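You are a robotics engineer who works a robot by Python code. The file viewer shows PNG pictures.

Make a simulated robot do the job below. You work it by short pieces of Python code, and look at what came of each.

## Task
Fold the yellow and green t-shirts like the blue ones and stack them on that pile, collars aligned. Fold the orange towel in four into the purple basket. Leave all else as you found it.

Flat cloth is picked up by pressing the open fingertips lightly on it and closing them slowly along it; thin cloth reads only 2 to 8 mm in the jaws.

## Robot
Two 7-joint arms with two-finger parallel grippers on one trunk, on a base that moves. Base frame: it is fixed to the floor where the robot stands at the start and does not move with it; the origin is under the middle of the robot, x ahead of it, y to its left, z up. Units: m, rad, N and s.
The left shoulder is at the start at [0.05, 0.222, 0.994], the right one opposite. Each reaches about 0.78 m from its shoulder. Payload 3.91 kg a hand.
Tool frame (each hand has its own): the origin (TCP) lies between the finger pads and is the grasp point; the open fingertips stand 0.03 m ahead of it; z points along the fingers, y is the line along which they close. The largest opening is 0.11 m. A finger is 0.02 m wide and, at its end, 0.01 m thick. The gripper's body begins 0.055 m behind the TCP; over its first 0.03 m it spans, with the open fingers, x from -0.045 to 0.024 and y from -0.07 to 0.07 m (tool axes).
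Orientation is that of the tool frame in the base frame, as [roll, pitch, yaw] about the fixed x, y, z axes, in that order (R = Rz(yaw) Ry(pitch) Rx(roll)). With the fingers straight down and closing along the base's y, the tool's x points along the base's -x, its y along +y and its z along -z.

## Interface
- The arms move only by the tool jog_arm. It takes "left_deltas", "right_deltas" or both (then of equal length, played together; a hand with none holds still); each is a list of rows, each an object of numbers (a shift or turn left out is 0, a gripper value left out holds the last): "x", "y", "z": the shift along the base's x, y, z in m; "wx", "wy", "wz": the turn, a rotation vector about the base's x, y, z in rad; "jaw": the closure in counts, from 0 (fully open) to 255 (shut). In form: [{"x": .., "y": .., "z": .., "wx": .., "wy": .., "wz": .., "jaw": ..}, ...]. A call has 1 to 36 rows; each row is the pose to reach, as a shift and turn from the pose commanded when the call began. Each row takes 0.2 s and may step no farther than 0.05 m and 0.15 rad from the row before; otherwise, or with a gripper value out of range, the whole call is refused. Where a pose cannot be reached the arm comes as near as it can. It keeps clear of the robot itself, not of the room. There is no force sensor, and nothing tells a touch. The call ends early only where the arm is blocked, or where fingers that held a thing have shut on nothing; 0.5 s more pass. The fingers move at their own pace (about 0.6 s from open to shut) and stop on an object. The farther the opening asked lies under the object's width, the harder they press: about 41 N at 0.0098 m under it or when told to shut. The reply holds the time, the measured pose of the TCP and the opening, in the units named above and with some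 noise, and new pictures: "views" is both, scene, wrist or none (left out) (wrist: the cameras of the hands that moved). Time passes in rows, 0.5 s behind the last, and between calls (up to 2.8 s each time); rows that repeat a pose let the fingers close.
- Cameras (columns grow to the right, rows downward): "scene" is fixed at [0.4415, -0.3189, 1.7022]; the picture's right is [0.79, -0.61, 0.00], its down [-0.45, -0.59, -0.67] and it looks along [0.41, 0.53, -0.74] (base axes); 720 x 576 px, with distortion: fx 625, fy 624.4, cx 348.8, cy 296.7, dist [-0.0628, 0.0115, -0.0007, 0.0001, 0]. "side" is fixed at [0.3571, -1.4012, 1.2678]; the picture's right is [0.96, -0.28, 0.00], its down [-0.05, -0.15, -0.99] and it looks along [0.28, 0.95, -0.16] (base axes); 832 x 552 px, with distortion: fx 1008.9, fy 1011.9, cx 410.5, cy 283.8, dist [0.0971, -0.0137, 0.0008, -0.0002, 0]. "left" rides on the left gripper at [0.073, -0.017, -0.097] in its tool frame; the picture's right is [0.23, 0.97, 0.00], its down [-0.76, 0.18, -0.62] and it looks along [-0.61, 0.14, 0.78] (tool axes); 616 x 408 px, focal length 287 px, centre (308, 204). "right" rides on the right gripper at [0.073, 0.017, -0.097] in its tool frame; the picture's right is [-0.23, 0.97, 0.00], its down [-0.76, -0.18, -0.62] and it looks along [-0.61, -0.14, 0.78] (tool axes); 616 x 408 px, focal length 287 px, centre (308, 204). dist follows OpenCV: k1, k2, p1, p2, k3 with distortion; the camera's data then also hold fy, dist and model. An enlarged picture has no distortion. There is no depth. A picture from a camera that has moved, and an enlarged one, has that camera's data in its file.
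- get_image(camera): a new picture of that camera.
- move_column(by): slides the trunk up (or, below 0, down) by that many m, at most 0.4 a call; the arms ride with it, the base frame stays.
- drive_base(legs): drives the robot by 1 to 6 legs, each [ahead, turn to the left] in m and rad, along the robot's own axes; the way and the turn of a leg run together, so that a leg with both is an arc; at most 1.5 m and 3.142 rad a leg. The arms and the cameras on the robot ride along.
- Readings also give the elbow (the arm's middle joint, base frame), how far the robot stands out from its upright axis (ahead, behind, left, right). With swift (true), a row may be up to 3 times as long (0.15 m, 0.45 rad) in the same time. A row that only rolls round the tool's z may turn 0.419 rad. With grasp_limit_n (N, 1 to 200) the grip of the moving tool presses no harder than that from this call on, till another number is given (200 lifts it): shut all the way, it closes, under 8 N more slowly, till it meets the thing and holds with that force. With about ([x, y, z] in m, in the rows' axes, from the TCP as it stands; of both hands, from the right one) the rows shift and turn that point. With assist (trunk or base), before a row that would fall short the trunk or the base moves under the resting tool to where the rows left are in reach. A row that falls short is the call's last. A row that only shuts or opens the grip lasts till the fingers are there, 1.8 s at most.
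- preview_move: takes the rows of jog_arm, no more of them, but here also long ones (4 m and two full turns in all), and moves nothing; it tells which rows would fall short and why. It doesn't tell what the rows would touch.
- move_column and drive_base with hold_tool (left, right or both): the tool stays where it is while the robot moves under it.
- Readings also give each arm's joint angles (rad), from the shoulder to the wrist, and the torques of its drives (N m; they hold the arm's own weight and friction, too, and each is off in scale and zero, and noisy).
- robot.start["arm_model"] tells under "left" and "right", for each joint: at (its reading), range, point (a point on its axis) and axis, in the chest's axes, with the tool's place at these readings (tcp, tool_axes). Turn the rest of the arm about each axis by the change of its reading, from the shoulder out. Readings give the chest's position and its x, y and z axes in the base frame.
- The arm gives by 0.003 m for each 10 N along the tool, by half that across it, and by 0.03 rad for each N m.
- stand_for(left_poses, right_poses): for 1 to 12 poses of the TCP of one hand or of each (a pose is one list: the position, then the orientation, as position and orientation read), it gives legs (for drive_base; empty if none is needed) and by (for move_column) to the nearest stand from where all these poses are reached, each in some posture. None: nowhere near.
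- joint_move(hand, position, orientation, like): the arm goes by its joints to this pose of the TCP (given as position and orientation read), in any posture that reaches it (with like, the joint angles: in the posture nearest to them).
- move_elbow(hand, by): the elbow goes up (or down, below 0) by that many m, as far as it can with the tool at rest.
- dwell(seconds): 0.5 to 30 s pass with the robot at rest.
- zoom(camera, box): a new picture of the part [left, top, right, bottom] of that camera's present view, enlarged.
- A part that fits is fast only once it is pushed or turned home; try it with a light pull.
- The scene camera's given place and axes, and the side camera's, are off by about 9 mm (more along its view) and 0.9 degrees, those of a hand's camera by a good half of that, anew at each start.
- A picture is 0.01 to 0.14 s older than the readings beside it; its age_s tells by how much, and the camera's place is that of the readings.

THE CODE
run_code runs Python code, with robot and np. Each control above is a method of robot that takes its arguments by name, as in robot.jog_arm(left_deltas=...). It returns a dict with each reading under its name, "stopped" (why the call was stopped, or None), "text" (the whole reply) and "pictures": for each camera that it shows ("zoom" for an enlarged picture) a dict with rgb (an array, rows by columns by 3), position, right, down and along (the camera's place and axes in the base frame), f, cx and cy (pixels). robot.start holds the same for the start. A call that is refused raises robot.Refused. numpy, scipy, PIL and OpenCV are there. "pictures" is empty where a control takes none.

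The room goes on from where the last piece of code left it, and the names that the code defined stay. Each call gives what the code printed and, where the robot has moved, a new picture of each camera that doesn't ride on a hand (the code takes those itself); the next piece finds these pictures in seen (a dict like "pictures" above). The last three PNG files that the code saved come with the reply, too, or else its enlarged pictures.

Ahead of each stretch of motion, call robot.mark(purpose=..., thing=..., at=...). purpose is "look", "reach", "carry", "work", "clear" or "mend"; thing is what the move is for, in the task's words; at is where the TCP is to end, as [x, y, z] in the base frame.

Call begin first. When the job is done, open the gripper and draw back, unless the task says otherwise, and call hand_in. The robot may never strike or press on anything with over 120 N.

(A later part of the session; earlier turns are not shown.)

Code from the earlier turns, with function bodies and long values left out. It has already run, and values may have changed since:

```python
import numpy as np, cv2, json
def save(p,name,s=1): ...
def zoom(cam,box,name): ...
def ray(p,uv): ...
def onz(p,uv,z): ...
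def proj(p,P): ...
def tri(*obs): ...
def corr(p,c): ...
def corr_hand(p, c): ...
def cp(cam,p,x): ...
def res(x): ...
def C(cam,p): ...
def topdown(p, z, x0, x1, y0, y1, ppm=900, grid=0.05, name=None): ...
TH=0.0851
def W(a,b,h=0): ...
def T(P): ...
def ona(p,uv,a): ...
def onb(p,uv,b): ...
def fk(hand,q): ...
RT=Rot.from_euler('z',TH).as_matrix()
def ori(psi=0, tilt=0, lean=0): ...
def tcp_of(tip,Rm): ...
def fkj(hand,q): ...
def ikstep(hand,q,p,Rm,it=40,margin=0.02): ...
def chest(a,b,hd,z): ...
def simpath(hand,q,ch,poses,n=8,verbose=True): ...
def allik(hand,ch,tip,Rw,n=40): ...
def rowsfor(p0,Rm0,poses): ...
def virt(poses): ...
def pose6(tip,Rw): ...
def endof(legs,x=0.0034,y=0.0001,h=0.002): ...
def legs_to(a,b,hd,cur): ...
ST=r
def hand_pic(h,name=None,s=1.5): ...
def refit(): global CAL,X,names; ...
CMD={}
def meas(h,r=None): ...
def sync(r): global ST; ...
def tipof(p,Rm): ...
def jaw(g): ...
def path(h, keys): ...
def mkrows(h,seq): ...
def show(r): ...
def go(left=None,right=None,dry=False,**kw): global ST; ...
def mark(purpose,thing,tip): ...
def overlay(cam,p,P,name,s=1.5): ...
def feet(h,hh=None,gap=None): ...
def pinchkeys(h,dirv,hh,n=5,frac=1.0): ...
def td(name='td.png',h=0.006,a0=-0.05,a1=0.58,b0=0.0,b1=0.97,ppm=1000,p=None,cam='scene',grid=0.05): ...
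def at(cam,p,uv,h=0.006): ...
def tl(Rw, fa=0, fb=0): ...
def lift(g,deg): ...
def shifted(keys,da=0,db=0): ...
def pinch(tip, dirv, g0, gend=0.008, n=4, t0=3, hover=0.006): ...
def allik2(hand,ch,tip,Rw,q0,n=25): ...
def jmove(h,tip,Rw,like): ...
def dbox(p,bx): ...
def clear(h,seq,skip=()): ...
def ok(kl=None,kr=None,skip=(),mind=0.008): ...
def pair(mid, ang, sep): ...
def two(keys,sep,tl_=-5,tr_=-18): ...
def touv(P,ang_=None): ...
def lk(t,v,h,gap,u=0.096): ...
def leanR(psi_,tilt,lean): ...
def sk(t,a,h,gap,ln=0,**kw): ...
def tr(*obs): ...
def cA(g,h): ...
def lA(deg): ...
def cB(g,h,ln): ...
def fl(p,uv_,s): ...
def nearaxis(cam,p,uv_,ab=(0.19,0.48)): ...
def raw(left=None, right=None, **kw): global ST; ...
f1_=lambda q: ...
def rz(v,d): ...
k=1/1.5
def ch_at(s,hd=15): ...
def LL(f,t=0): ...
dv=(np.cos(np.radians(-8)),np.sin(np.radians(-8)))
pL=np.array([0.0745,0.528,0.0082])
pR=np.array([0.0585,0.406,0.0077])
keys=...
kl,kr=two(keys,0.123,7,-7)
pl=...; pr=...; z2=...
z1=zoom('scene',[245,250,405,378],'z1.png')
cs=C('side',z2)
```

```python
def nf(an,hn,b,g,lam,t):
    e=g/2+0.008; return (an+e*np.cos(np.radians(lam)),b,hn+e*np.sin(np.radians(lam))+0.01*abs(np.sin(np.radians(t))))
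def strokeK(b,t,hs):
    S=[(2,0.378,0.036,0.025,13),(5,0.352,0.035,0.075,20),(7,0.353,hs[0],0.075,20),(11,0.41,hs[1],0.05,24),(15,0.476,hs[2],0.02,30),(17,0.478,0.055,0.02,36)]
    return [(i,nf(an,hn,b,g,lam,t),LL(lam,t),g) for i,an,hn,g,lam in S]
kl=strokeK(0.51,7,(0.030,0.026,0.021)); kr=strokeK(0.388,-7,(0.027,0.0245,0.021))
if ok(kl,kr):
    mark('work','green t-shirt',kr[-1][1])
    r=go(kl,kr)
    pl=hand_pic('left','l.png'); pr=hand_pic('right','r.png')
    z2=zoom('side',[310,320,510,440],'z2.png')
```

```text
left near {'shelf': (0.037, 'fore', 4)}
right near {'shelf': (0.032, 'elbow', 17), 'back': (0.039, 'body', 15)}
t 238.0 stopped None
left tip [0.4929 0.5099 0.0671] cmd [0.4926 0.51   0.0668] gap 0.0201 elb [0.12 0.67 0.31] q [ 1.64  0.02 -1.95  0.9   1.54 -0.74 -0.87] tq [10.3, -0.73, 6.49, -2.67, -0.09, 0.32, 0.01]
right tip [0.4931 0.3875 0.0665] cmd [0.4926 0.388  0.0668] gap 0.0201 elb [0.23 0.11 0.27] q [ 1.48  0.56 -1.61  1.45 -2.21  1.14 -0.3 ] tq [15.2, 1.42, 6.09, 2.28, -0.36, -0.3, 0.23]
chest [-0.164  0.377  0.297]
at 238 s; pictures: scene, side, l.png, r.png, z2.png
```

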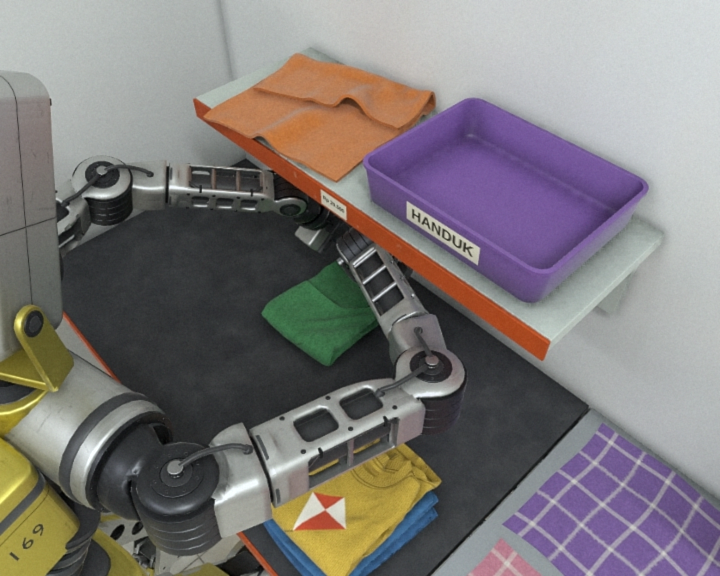

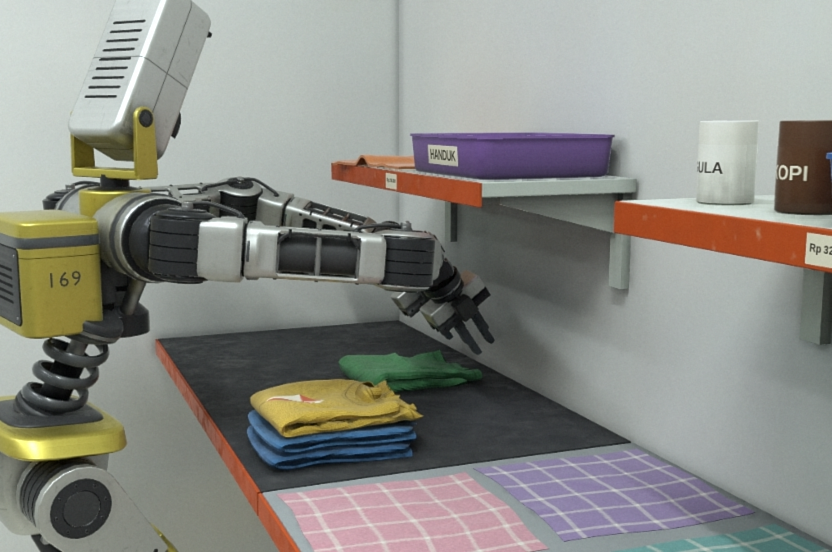

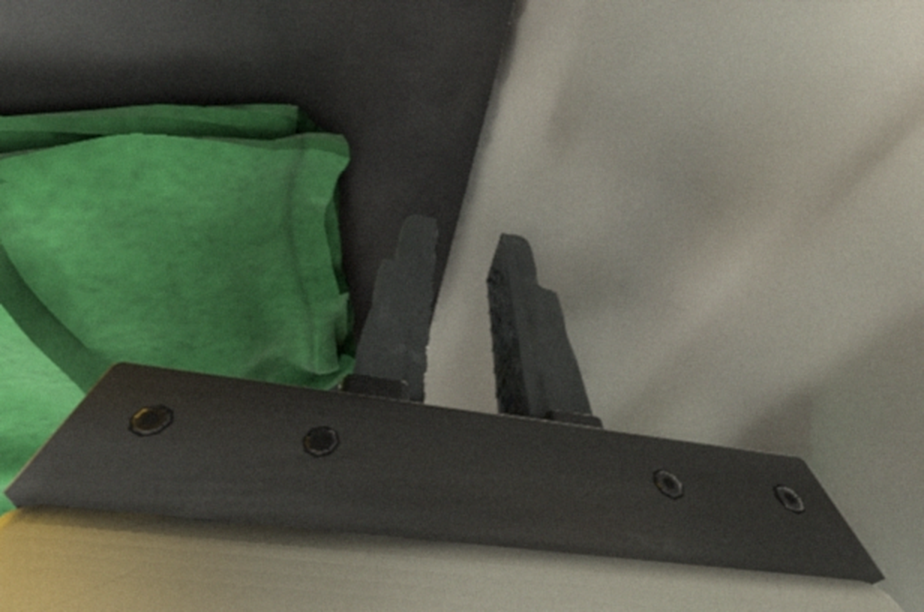

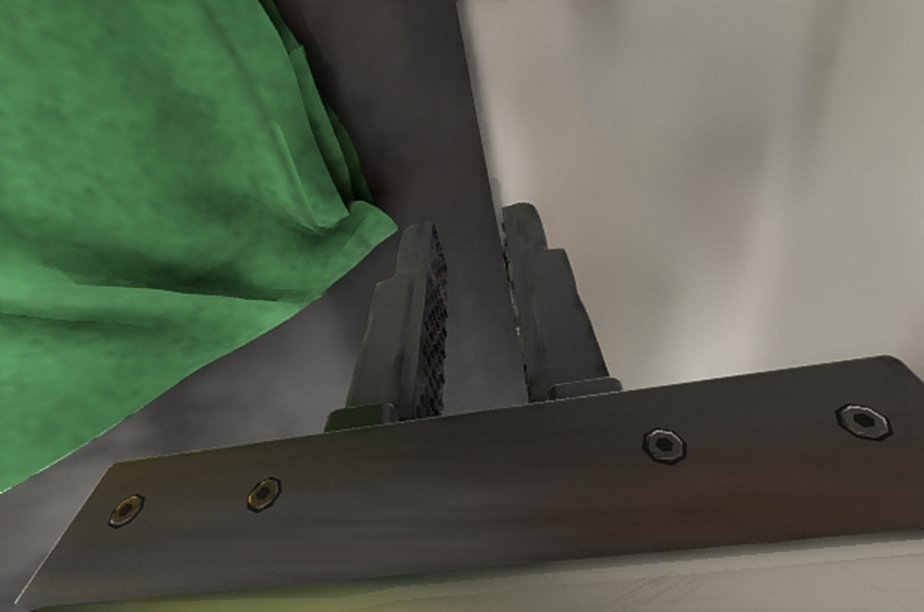

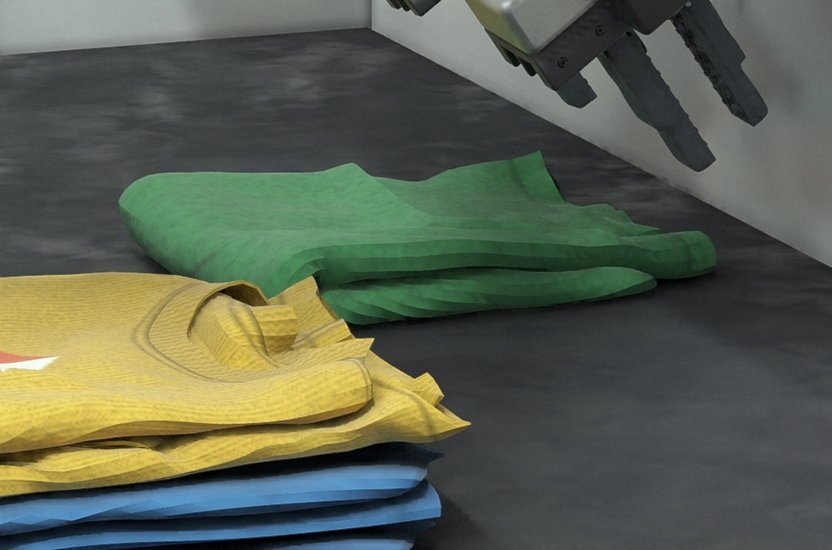

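```python
print('origin',T(np.zeros(3)).round(3),'TH',np.degrees(TH)); print({k_:v for k_,v in ST.items() if 'stand' in k_ or 'reach' in k_ or 'out' in k_})
c0=(np.array(ST['chest position']),np.array(ST['chest axes']).T); z0=ST['chest position'][2]
qL=np.array(ST['left_joint angles']); qR=np.array(ST['right_joint angles'])
print('RIGHT'); 
o=simpath('right',qR,c0,[((0.38,0.42,0.07),LL(30)),((0.29,0.447,0.012),LL(16)),((0.30,0.447,0.10),LL(30)),((0.22,0.43,0.25),LL(15))])
for sgn in(1,-1):
  for cb in[(-0.43,0.305,15),(-0.40,0.33,-5)]:
    print(sgn,cb); c1=chest(*cb,z0)
    e=fkj('right',o[-1]); 
    simpath('right',o[-1],c1,[((0.02,0.30,0.28),ori(-90+sgn*45)),((0.07,0.2,0.30),tl(ori(-90+sgn*115),10)),((0.15,0.148,0.28),tl(ori(-90+sgn*180),25)),((0.10,0.148,0.16),tl(ori(-90+sgn*180),35)),((0.075,0.148,0.09),tl(ori(-90+sgn*180),50))])
```

```text
origin [-0.519  0.214 -0.796] TH 4.875870836563306
{"left joints allow a turn about the tool's z of": [2.094, -3.84], "right joints allow a turn about the tool's z of": [3.84, -2.967], 'stands out': [0.69, 0.29, 0.29, 0.43]}
RIGHT
r [0.38 0.42 0.07] err 0.000 q [ 1.51  0.47 -1.62  1.73 -2.16  1.49 -0.01] elb [0.24 0.13 0.28] maxb 0.13 wr [0.27 0.42 0.26]
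r [0.29 0.45 0.01] err 0.000 q [ 1.4   0.38 -1.61  1.77 -2.03  1.53  0.11] elb [0.24 0.16 0.25] maxb 0.16 wr [0.23 0.45 0.22]
r [0.3  0.45 0.1 ] err 0.000 q [ 1.56  0.37 -1.58  1.93 -2.1   1.68  0.22] elb [0.24 0.16 0.29] maxb 0.16 wr [0.19 0.45 0.29]
r [0.22 0.43 0.25] err 0.000 q [ 1.79  0.35 -1.23  1.89 -1.5   1.96  0.23] elb [0.23 0.17 0.37] maxb 0.17 wr [0.16 0.43 0.46]
1 (-0.43, 0.305, 15)
r [0.02 0.3  0.28] err 0.000 q [ 1.86  0.51 -1.29  1.56 -1.3   1.99 -0.96] elb [-0.04  0.05  0.38] maxb 0.08 wr [0.02 0.3  0.5 ]
r [0.07 0.2  0.3 ] err 0.000 q [ 1.93  0.78 -1.32  1.64 -1.43  1.98 -2.43] elb [-0.07 -0.03  0.38] maxb 0.04 wr [0.03 0.2  0.52]
r [0.15 0.15 0.28] err 0.157 q [ 2.14  0.88 -1.71  2.11 -1.72  1.68 -2.93] elb [-0.1  -0.06  0.41] maxb -0.04 wr [-0.06  0.22  0.44]
r [0.1  0.15 0.16] err 0.149 q [ 2.14  1.02 -1.71  2.42 -1.77  1.68 -2.93] elb [-0.12 -0.09  0.39] maxb -0.06 wr [-0.12  0.19  0.4 ]
r [0.08 0.15 0.09] err 0.152 q [ 1.98  1.14 -2.33  2.42 -2.67  1.29 -2.88] elb [-0.13 -0.12  0.34] maxb -0.10 wr [-0.09  0.15  0.23]
1 (-0.4, 0.33, -5)
r [0.02 0.3  0.28] err 0.000 q [ 1.83  0.13 -1.22  1.36 -1.38  1.99 -1.13] elb [-0.09  0.06  0.38] maxb 0.06 wr [0.02 0.3  0.5 ]
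r [0.07 0.2  0.3 ] err 0.000 q [ 1.84  0.38 -1.22  1.44 -1.52  1.96 -2.58] elb [-0.11 -0.01  0.38] maxb 0.05 wr [0.03 0.2  0.52]
r [0.15 0.15 0.28] err 0.199 q [ 2.19  0.44 -1.73  1.9  -1.46  1.54 -2.91] elb [-0.15 -0.03  0.46] maxb -0.02 wr [-0.06  0.25  0.45]
r [0.1  0.15 0.16] err 0.193 q [ 2.25  0.41 -1.85  2.08 -1.46  1.54 -2.91] elb [-0.16 -0.02  0.47] maxb -0.02 wr [-0.1   0.26  0.41]
r [0.08 0.15 0.09] err 0.187 q [ 2.17  0.5  -2.52  2.26 -2.62  0.98 -2.56] elb [-0.15 -0.05  0.43] maxb -0.01 wr [-0.09  0.15  0.23]
-1 (-0.43, 0.305, 15)
r [0.02 0.3  0.28] err 0.000 q [ 1.86  0.51 -1.29  1.56 -1.3   1.99  0.62] elb [-0.04  0.05  0.38] maxb 0.09 wr [0.02 0.3  0.5 ]
r [0.07 0.2  0.3 ] err 0.000 q [ 1.95  0.79 -1.36  1.64 -1.41  1.96  1.58] elb [-0.07 -0.03  0.38] maxb 0.03 wr [0.03 0.2  0.52]
r [0.15 0.15 0.28] err 0.000 q [ 1.9   0.94 -1.41  1.66 -1.7   1.73  2.51] elb [-0.09 -0.07  0.36] maxb -0.04 wr [0.06 0.15 0.48]
r [0.1  0.15 0.16] err 0.000 q [ 1.68  1.18 -1.53  2.19 -2.04  1.48  2.85] elb [-0.13 -0.12  0.31] maxb -0.08 wr [-0.03  0.15  0.34]
r [0.08 0.15 0.09] err 0.000 q [ 0.79  1.19 -1.01  2.42 -2.75  1.49  2.97] elb [-0.16 -0.13  0.22] maxb -0.12 wr [-0.09  0.15  0.23]
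-1 (-0.4, 0.33, -5)
r [0.02 0.3  0.28] err 0.000 q [ 1.83  0.13 -1.23  1.36 -1.38  1.99  0.44] elb [-0.09  0.06  0.38] maxb 0.06 wr [0.02 0.3  0.5 ]
r [0.07 0.2  0.3 ] err 0.000 q [ 1.88  0.4  -1.27  1.44 -1.48  1.92  1.43] elb [-0.11 -0.02  0.39] maxb 0.05 wr [0.03 0.2  0.52]
r [0.15 0.15 0.28] err 0.000 q [ 1.81  0.52 -1.32  1.45 -1.74  1.67  2.39] elb [-0.12 -0.05  0.37] maxb -0.02 wr [0.06 0.15 0.48]
r [0.1  0.15 0.16] err 0.000 q [ 1.58  0.76 -1.43  2.01 -2.06  1.45  2.73] elb [-0.16 -0.11  0.3 ] maxb -0.06 wr [-0.03  0.15  0.34]
r [0.08 0.15 0.09] err 0.000 q [ 1.29  0.86 -1.53  2.26 -2.68  1.36  2.98] elb [-0.19 -0.12  0.24] maxb -0.11 wr [-0.09  0.15  0.23]
at 238 s; pictures: none, as the robot has not moved
```

```python
kl=[(4,(0.40,0.57,0.07),LL(35,5),None),(8,(0.27,0.66,0.09),LL(30,0),None),(12,(0.17,0.70,0.16),LL(18,0),None)]
kr=[(5,(0.38,0.41,0.072),LL(30,-4),0.035),(10,(0.29,0.443,0.062),LL(14,0),0.05),(11,(0.279,0.446,0.056),LL(11,0),0.05)]
if ok(kl,kr):
    mark('reach','green t-shirt',kr[-1][1])
    r=go(kl,kr)
    pr=hand_pic('right'); overlay('right',pr,feet('right',0.02),'r.png')
    td('td.png',h=0.02,a0=0.15,a1=0.52,b0=0.28,b1=0.62,ppm=2200,p=pr,cam='right',grid=0.02)
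    z2=zoom('side',[310,310,510,430],'z2.png')
```

```text
left near {'sidewall': (0.014, 'elbow', 12)}
right near {'shelf': (0.024, 'elbow', 7)}
t 240.9 stopped None
left tip [0.1698 0.6993 0.1603] cmd [0.17 0.7  0.16] gap 0.0201 elb [-0.12  0.88  0.39] q [ 2.3   1.08 -2.13  2.21  1.66 -1.24 -0.77] tq [5.25, -5.54, 7.12, -2.64, -0.17, 0.13, 0.03]
right tip [0.2789 0.4461 0.0558] cmd [0.279 0.446 0.056] gap 0.0503 elb [0.24 0.16 0.27] q [ 1.46  0.39 -1.53  1.77 -1.86  1.61  0.07] tq [13.42, 0.63, 5.59, 1.84, -0.08, -0.1, 0.27]
chest [-0.164  0.377  0.297]
at 241 s; pictures: scene, side, r.png, td.png, z2.png
```

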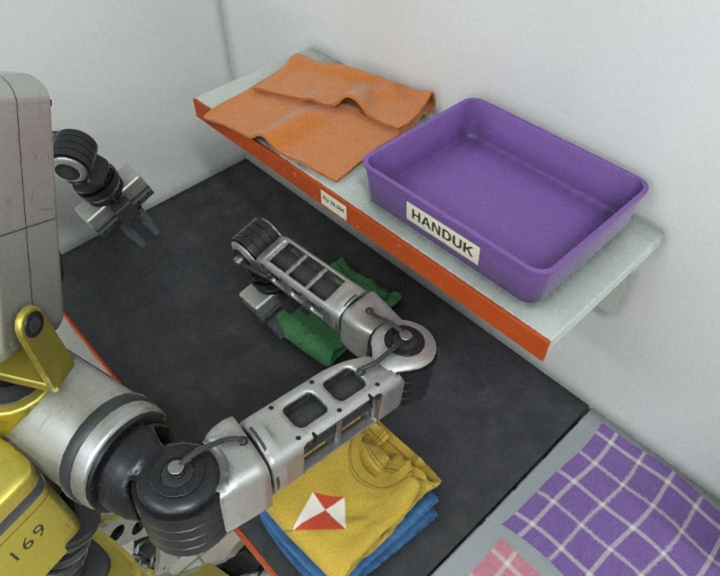

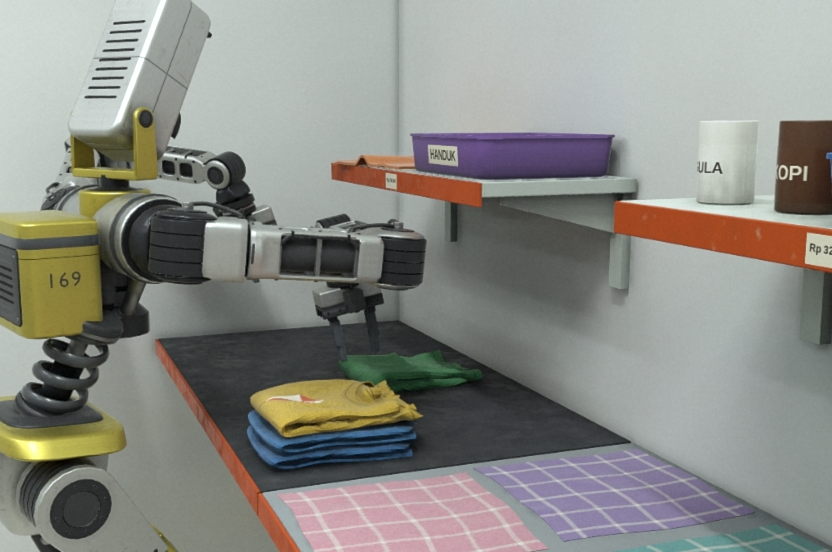

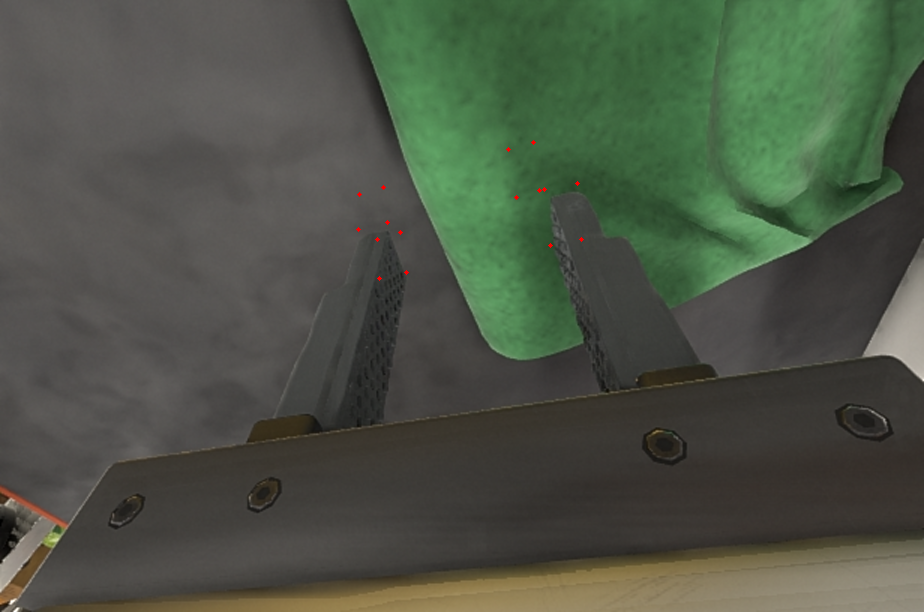

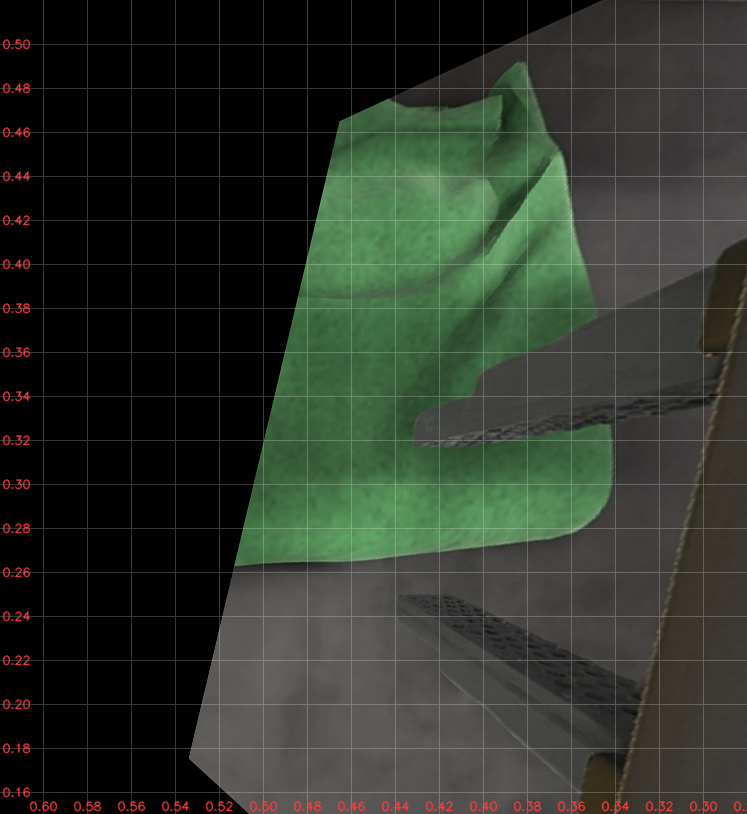

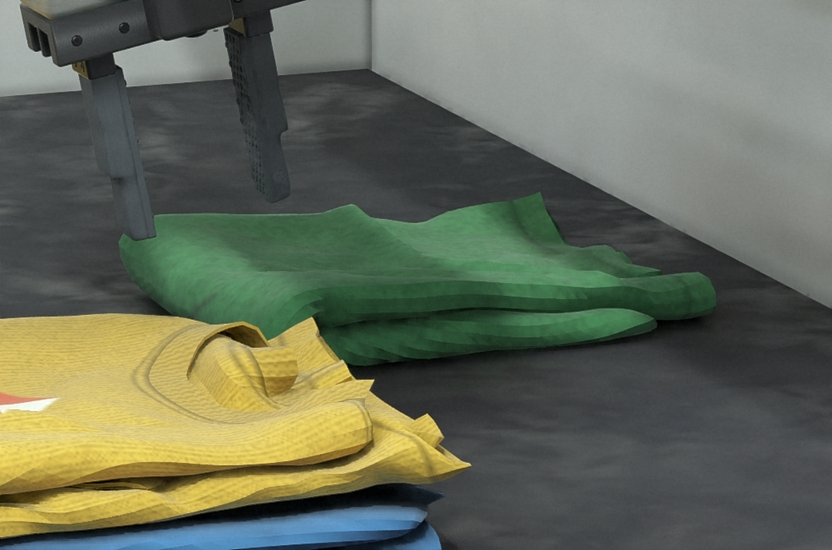

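```python
c_=np.array([0.2895,0.447,0.0106]); Rg=tl(ori(-88),11)
kr=[(2,c_+[-0.005,0,0.018],Rg,0.05),(4,c_,None,0.05),(5,c_+[0.002,0,0.0003],None,0.05)]
for i,g in enumerate([0.042,0.034,0.026,0.018,0.0]):
    f=min(1,(i+1.7)/5); kr.append((6+i,c_+np.array([0.0185,0,0.0025])*f,None,g))
kr.append((11,None,None,0.0))
if ok(None,kr):
    mark('reach','green t-shirt',c_)
    r=go(None,kr)
    pr=hand_pic('right','r.png')
    z2=zoom('side',[310,310,510,430],'z2.png')
```

```text
right near {'shelf': (0.038, 'elbow', 1)}
t 243.3 stopped None
left tip [0.17   0.6994 0.1601] cmd [0.17 0.7  0.16] gap 0.0201 elb [-0.12  0.88  0.39] q [ 2.3   1.08 -2.13  2.21  1.66 -1.24 -0.76] tq [5.45, -5.55, 7.03, -2.48, -0.18, 0.2, 0.02]
right tip [0.3086 0.4466 0.0142] cmd [0.308  0.447  0.0131] gap 0.0065 elb [0.24 0.16 0.25] q [ 1.4   0.38 -1.57  1.64 -1.92  1.51 -0.06] tq [12.58, -0.11, 4.9, 1.88, 0.04, -0.25, 0.18]
chest [-0.164  0.377  0.297]
at 243 s; pictures: scene, side, r.png, z2.png
```

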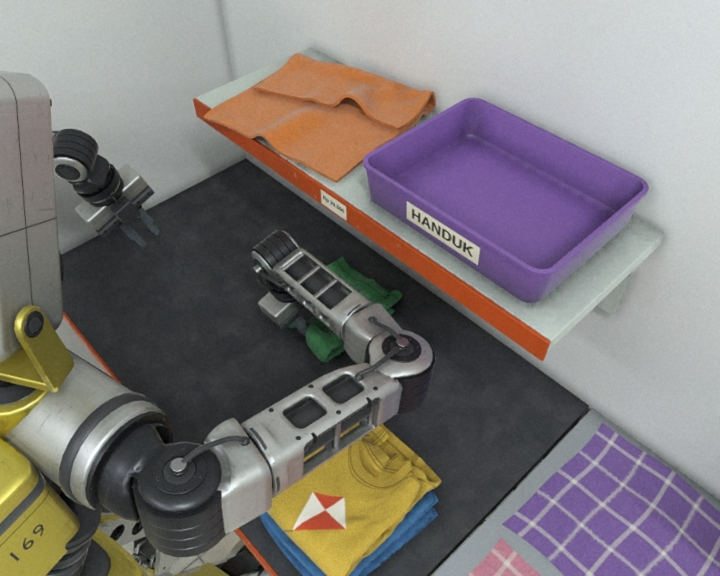

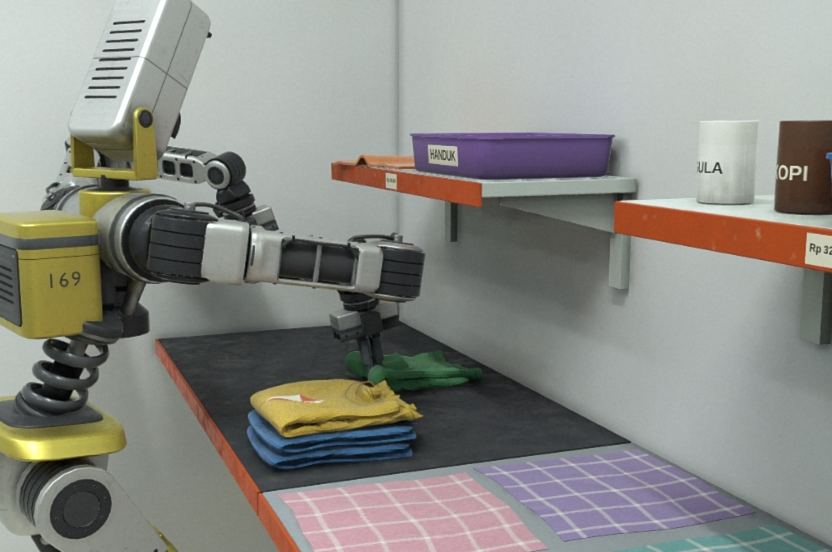

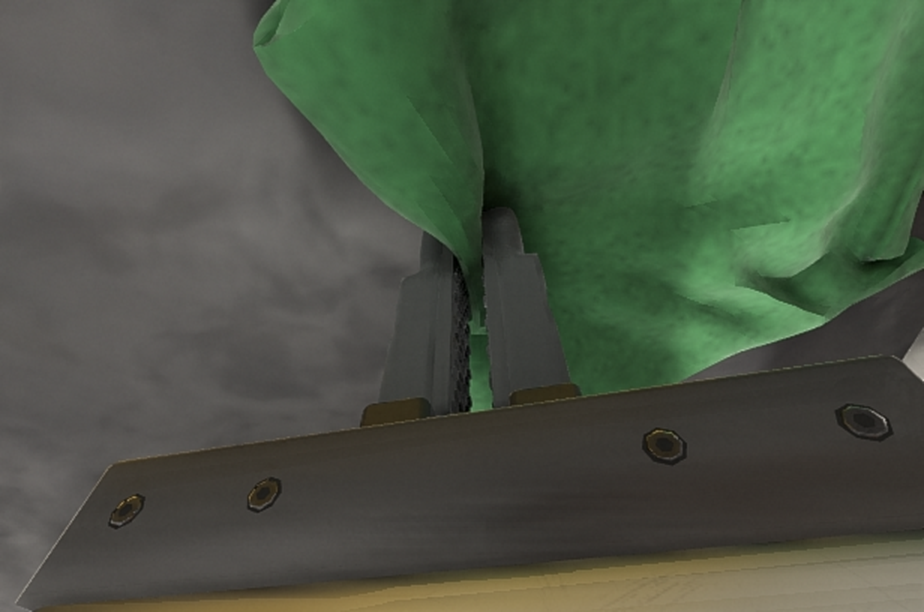

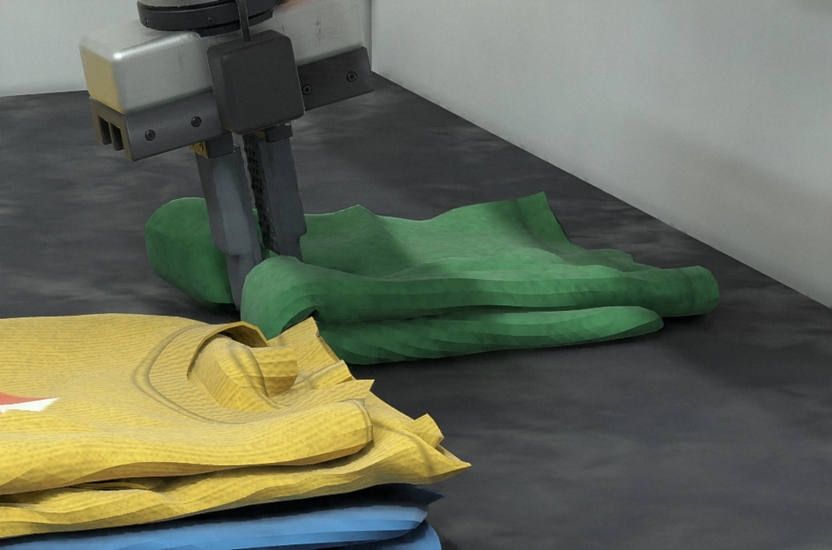

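```python
kr=[(3,(0.303,0.447,0.055),tl(ori(-88),19),None),(6,(0.275,0.443,0.115),tl(ori(-88),27),None),(9,(0.235,0.425,0.18),tl(ori(-88),25,3),None),(12,(0.195,0.39,0.245),tl(ori(-89),16,5),None),(15,(0.17,0.36,0.285),tl(ori(-90),8,5),None)]
g=ok(None,kr,mind=0.0)
if g:
    mark('carry','green t-shirt',(0.17,0.36,0.285))
    r=go(None,kr)
    pr=hand_pic('right','r.png')
    z2=zoom('side',[200,170,480,420],'z2.png')
```

```text
right near {'shelf': (-0.004, 'elbow', 9), 'basket': (0.019, 'elbow', 11)}
at 243 s; pictures: scene, side
```

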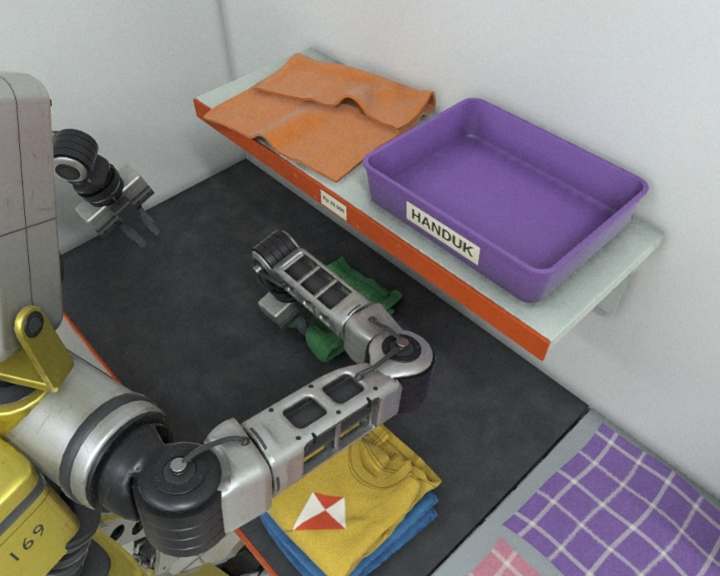

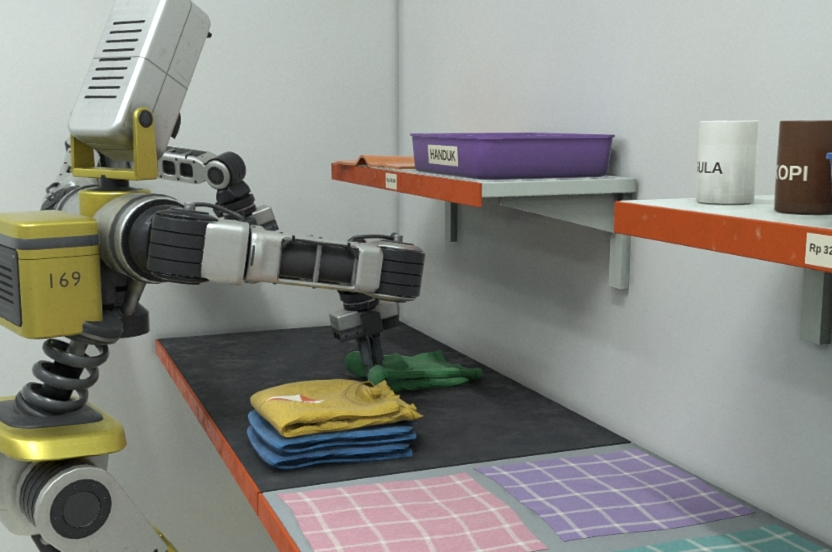

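```python
kr=[(3,(0.303,0.447,0.055),tl(ori(-87),19),None),(6,(0.285,0.445,0.105),tl(ori(-84),26),None)]
if ok(None,kr):
    mark('carry','green t-shirt',(0.01,0.37,0.105))
    r=go(None,kr)
    z2=zoom('side',[290,270,510,420],'z2.png')
    if r['right_finger_gap']>0.003:
        r=robot.drive_base(legs=[[-0.29,0.0]]); sync(r); show(r)
        print(np.degrees(np.arctan2(*(RT.T@np.array(r['chest axes'])[0])[1::-1])))
        pr=hand_pic('right','r.png'); z3=zoom('side',[130,260,390,450],'z3.png')
```

```text
right near {'shelf': (0.009, 'elbow', 6), 'basket': (0.039, 'elbow', 6)}
t 245.0 stopped None
left tip [0.1701 0.6994 0.1599] cmd [0.17 0.7  0.16] gap 0.0201 elb [-0.12  0.88  0.39] q [ 2.3   1.08 -2.13  2.21  1.66 -1.24 -0.76] tq [5.39, -5.54, 7.16, -2.29, -0.18, 0.17, 0.04]
right tip [0.2852 0.4446 0.105 ] cmd [0.285 0.445 0.105] gap 0.0065 elb [0.24 0.16 0.3 ] q [ 1.59  0.38 -1.57  1.93 -1.99  1.68  0.12] tq [13.31, 1.11, 5.24, 1.28, -0.35, 0.1, 0.12]
chest [-0.164  0.377  0.297]
t 247.4 stopped None
left tip [-0.1059  0.6253  0.1599] cmd [-0.1059  0.6253  0.1599] gap 0.0201 elb [-0.4   0.81  0.39] q [ 2.3   1.08 -2.13  2.21  1.66 -1.24 -0.76] tq [5.0, -6.48, 7.15, -2.59, -0.08, 0.14, 0.0]
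right tip [0.0094 0.3704 0.1045] cmd [0.0094 0.3704 0.1045] gap 0.0065 elb [-0.04  0.09  0.3 ] q [ 1.59  0.38 -1.57  1.93 -1.99  1.68  0.12] tq [12.61, 1.09, 5.62, 1.05, -0.33, -0.02, 0.22]
chest [-0.44   0.303  0.297]
15.055837057135363
at 248 s; pictures: scene, side, z2.png, r.png, z3.png
```

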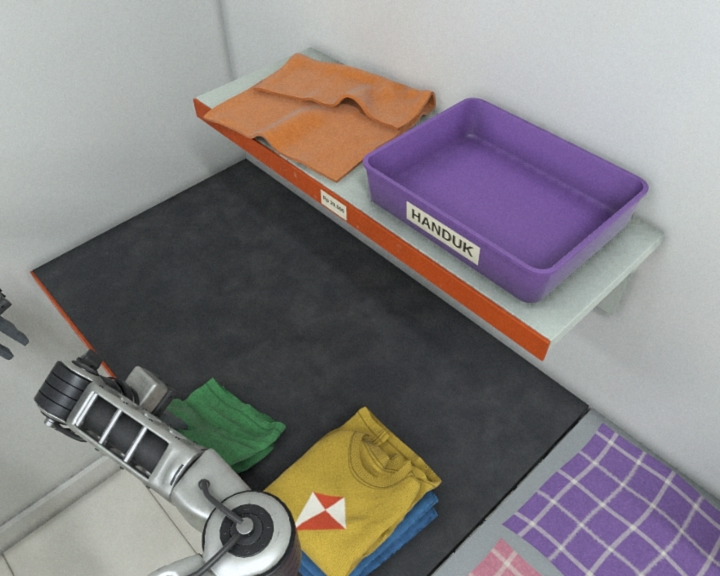

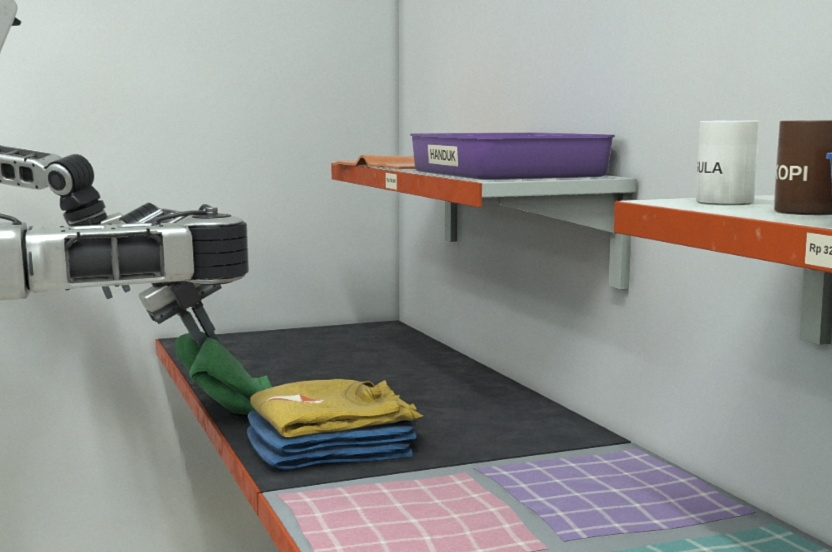

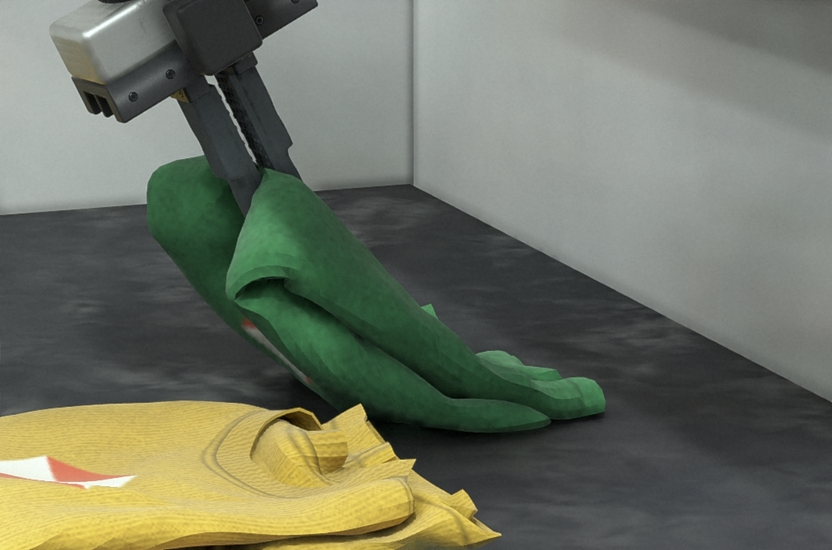

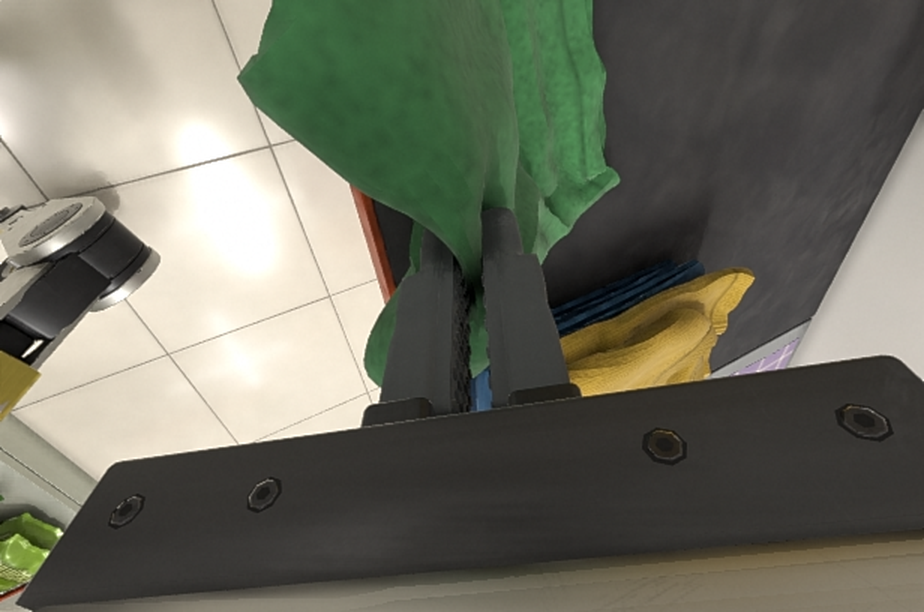

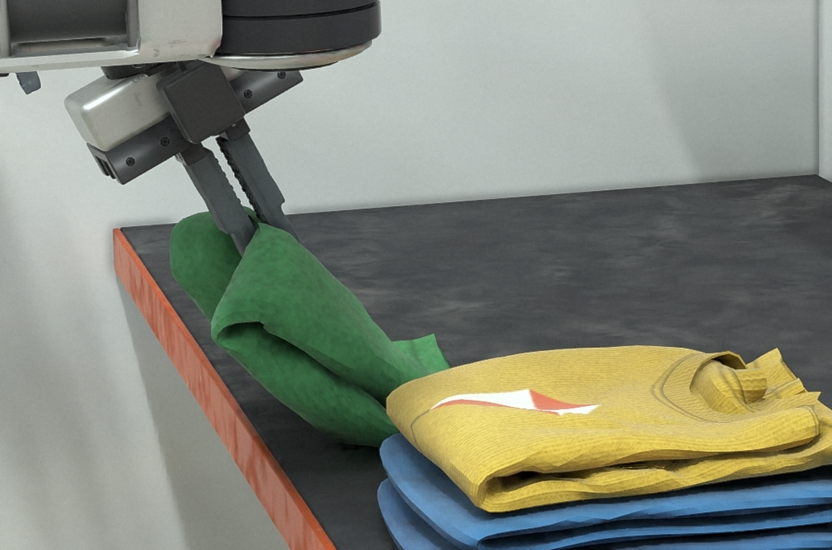

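```python
kr=[(3,(0.035,0.372,0.18),tl(ori(-85),21),None),(7,(0.07,0.365,0.265),tl(ori(-92),13),None),(13,(0.095,0.32,0.29),tl(ori(-138),11),None),(19,(0.12,0.25,0.295),tl(ori(-185),11),None),(25,(0.15,0.18,0.295),tl(ori(-232),14),None),(31,(0.18,0.148,0.29),tl(ori(-270),25),None)]
if ok(None,kr):
    mark('carry','green t-shirt',(0.18,0.148,0.29))
    r=go(None,kr)
    pr=hand_pic('right','r.png'); z3=zoom('side',[200,190,520,480],'z3.png'); z1=zoom('scene',[200,290,500,560],'z1.png')
```

```text
right hand would fall short: row 31 (row 31: joint 7 at its end (1 is at the shoulder); short by 0.001 m and 0.855 rad; another posture of the arm reaches the last pose; with assist the robot looks for a place from which the rows are in reach)
at 248 s; pictures: scene, side
```

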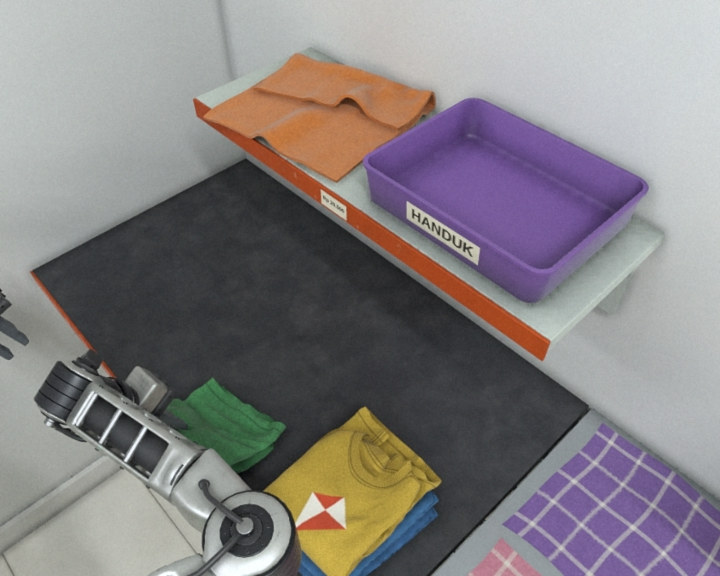

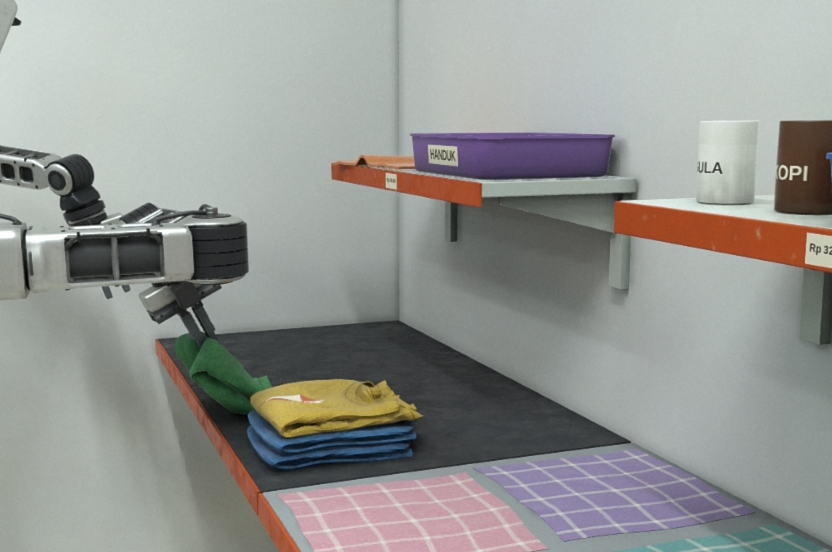

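```python
_mk=mkrows
def mkrows(h,s):
    rows=_mk(h,s); prev=np.zeros(3)
    for r_ in rows:
        v=np.array([r_.get('wx',0),r_.get('wy',0),r_.get('wz',0)]); n=np.linalg.norm(v)
        if n>1e-6:
            w=v-2*np.pi*v/n
            if np.linalg.norm(w-prev)<np.linalg.norm(v-prev): v=w
        r_['wx'],r_['wy'],r_['wz']=[float(x) for x in v]; prev=v
    return rows
print([round(float(np.linalg.norm([r_['wx'],r_['wy'],r_['wz']])),2) for r_ in mkrows('right',path('right',kr))][-5:])
print(ok(None,kr))
c0=(np.array(ST['chest position']),np.array(ST['chest axes']).T); qR=np.array(ST['right_joint angles'])
o=simpath('right',qR,c0,[(k_[1],k_[2]) for k_ in kr]+[((0.14,0.148,0.2),tl(ori(-270),32)),((0.075,0.148,0.09),tl(ori(-270),42))])
```

```text
[2.81, 2.92, 3.03, 3.14, 3.25]
True
r [0.04 0.37 0.18] err 0.000 q [ 1.71  0.37 -1.44  1.75 -1.78  1.75 -0.06] elb [-0.04  0.09  0.34] maxb 0.09 wr [-0.04  0.37  0.39]
r [0.07 0.36 0.26] err 0.000 q [ 1.83  0.31 -1.33  1.38 -1.61  1.87 -0.22] elb [-0.05  0.1   0.38] maxb 0.10 wr [0.02 0.37 0.48]
r [0.1  0.32 0.29] err 0.000 q [ 1.86  0.39 -1.31  1.3  -1.59  1.93  0.44] elb [-0.05  0.08  0.38] maxb 0.10 wr [0.05 0.32 0.51]
r [0.12 0.25 0.3 ] err 0.000 q [ 1.86  0.55 -1.3   1.32 -1.6   1.95  1.11] elb [-0.06  0.03  0.38] maxb 0.07 wr [0.08 0.25 0.51]
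r [0.15 0.18 0.3 ] err 0.000 q [ 1.85  0.71 -1.29  1.33 -1.67  1.92  1.76] elb [-0.07 -0.01  0.37] maxb 0.02 wr [0.1  0.18 0.51]
r [0.18 0.15 0.29] err 0.000 q [ 1.8   0.83 -1.27  1.45 -1.81  1.77  2.38] elb [-0.08 -0.04  0.35] maxb -0.02 wr [0.09 0.15 0.49]
r [0.14 0.15 0.2 ] err 0.000 q [ 1.61  1.05 -1.32  1.91 -1.96  1.58  2.64] elb [-0.11 -0.1   0.31] maxb -0.05 wr [0.02 0.15 0.39]
r [0.08 0.15 0.09] err 0.000 q [ 1.16  1.2  -1.3   2.33 -2.47  1.44  2.98] elb [-0.15 -0.13  0.25] maxb -0.10 wr [-0.07  0.15  0.25]
at 248 s; pictures: scene, side
```

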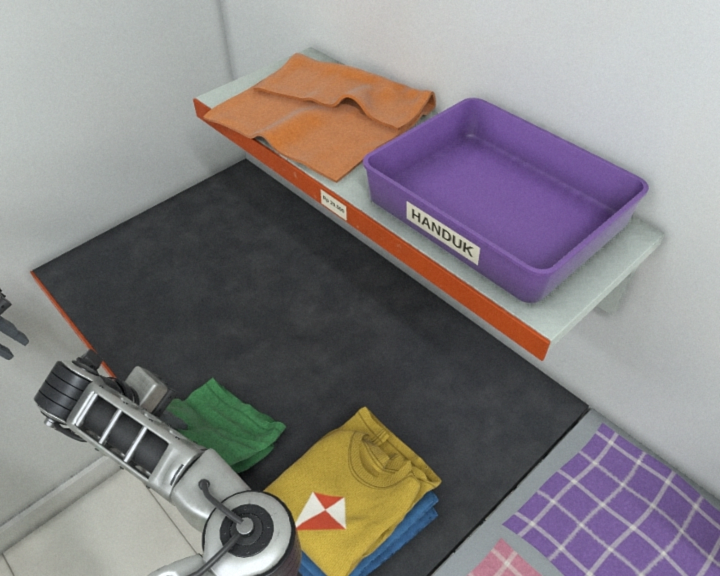

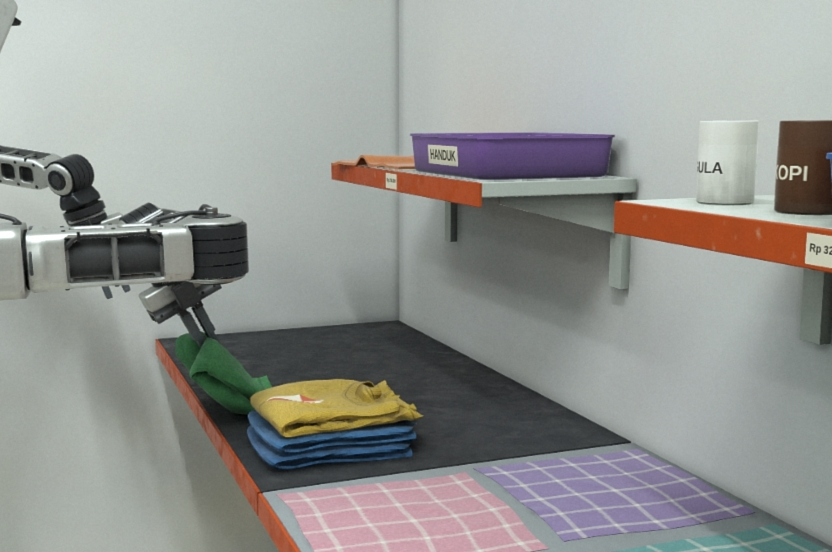

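```python
mark('carry','green t-shirt',(0.18,0.148,0.29))
r=go(None,kr)
pr=hand_pic('right','r.png'); z3=zoom('side',[200,190,520,480],'z3.png'); z1=zoom('scene',[220,290,520,560],'z1.png')
```

```text
t 254.9 stopped None
left tip [-0.1067  0.6251  0.16  ] cmd [-0.1059  0.6253  0.1599] gap 0.0201 elb [-0.4   0.81  0.39] q [ 2.3   1.08 -2.13  2.21  1.66 -1.24 -0.76] tq [5.32, -5.78, 7.05, -2.33, -0.18, 0.17, 0.02]
right tip [0.1803 0.1477 0.291 ] cmd [0.18  0.148 0.29 ] gap 0.0048 elb [-0.1  -0.05  0.39] q [ 2.03  0.85 -1.61  1.44 -1.64  1.62  2.4 ] tq [12.6, -2.01, 5.83, 0.32, -0.31, -0.42, 0.29]
chest [-0.441  0.303  0.298]
at 256 s; pictures: scene, side, r.png, z3.png, z1.png
```

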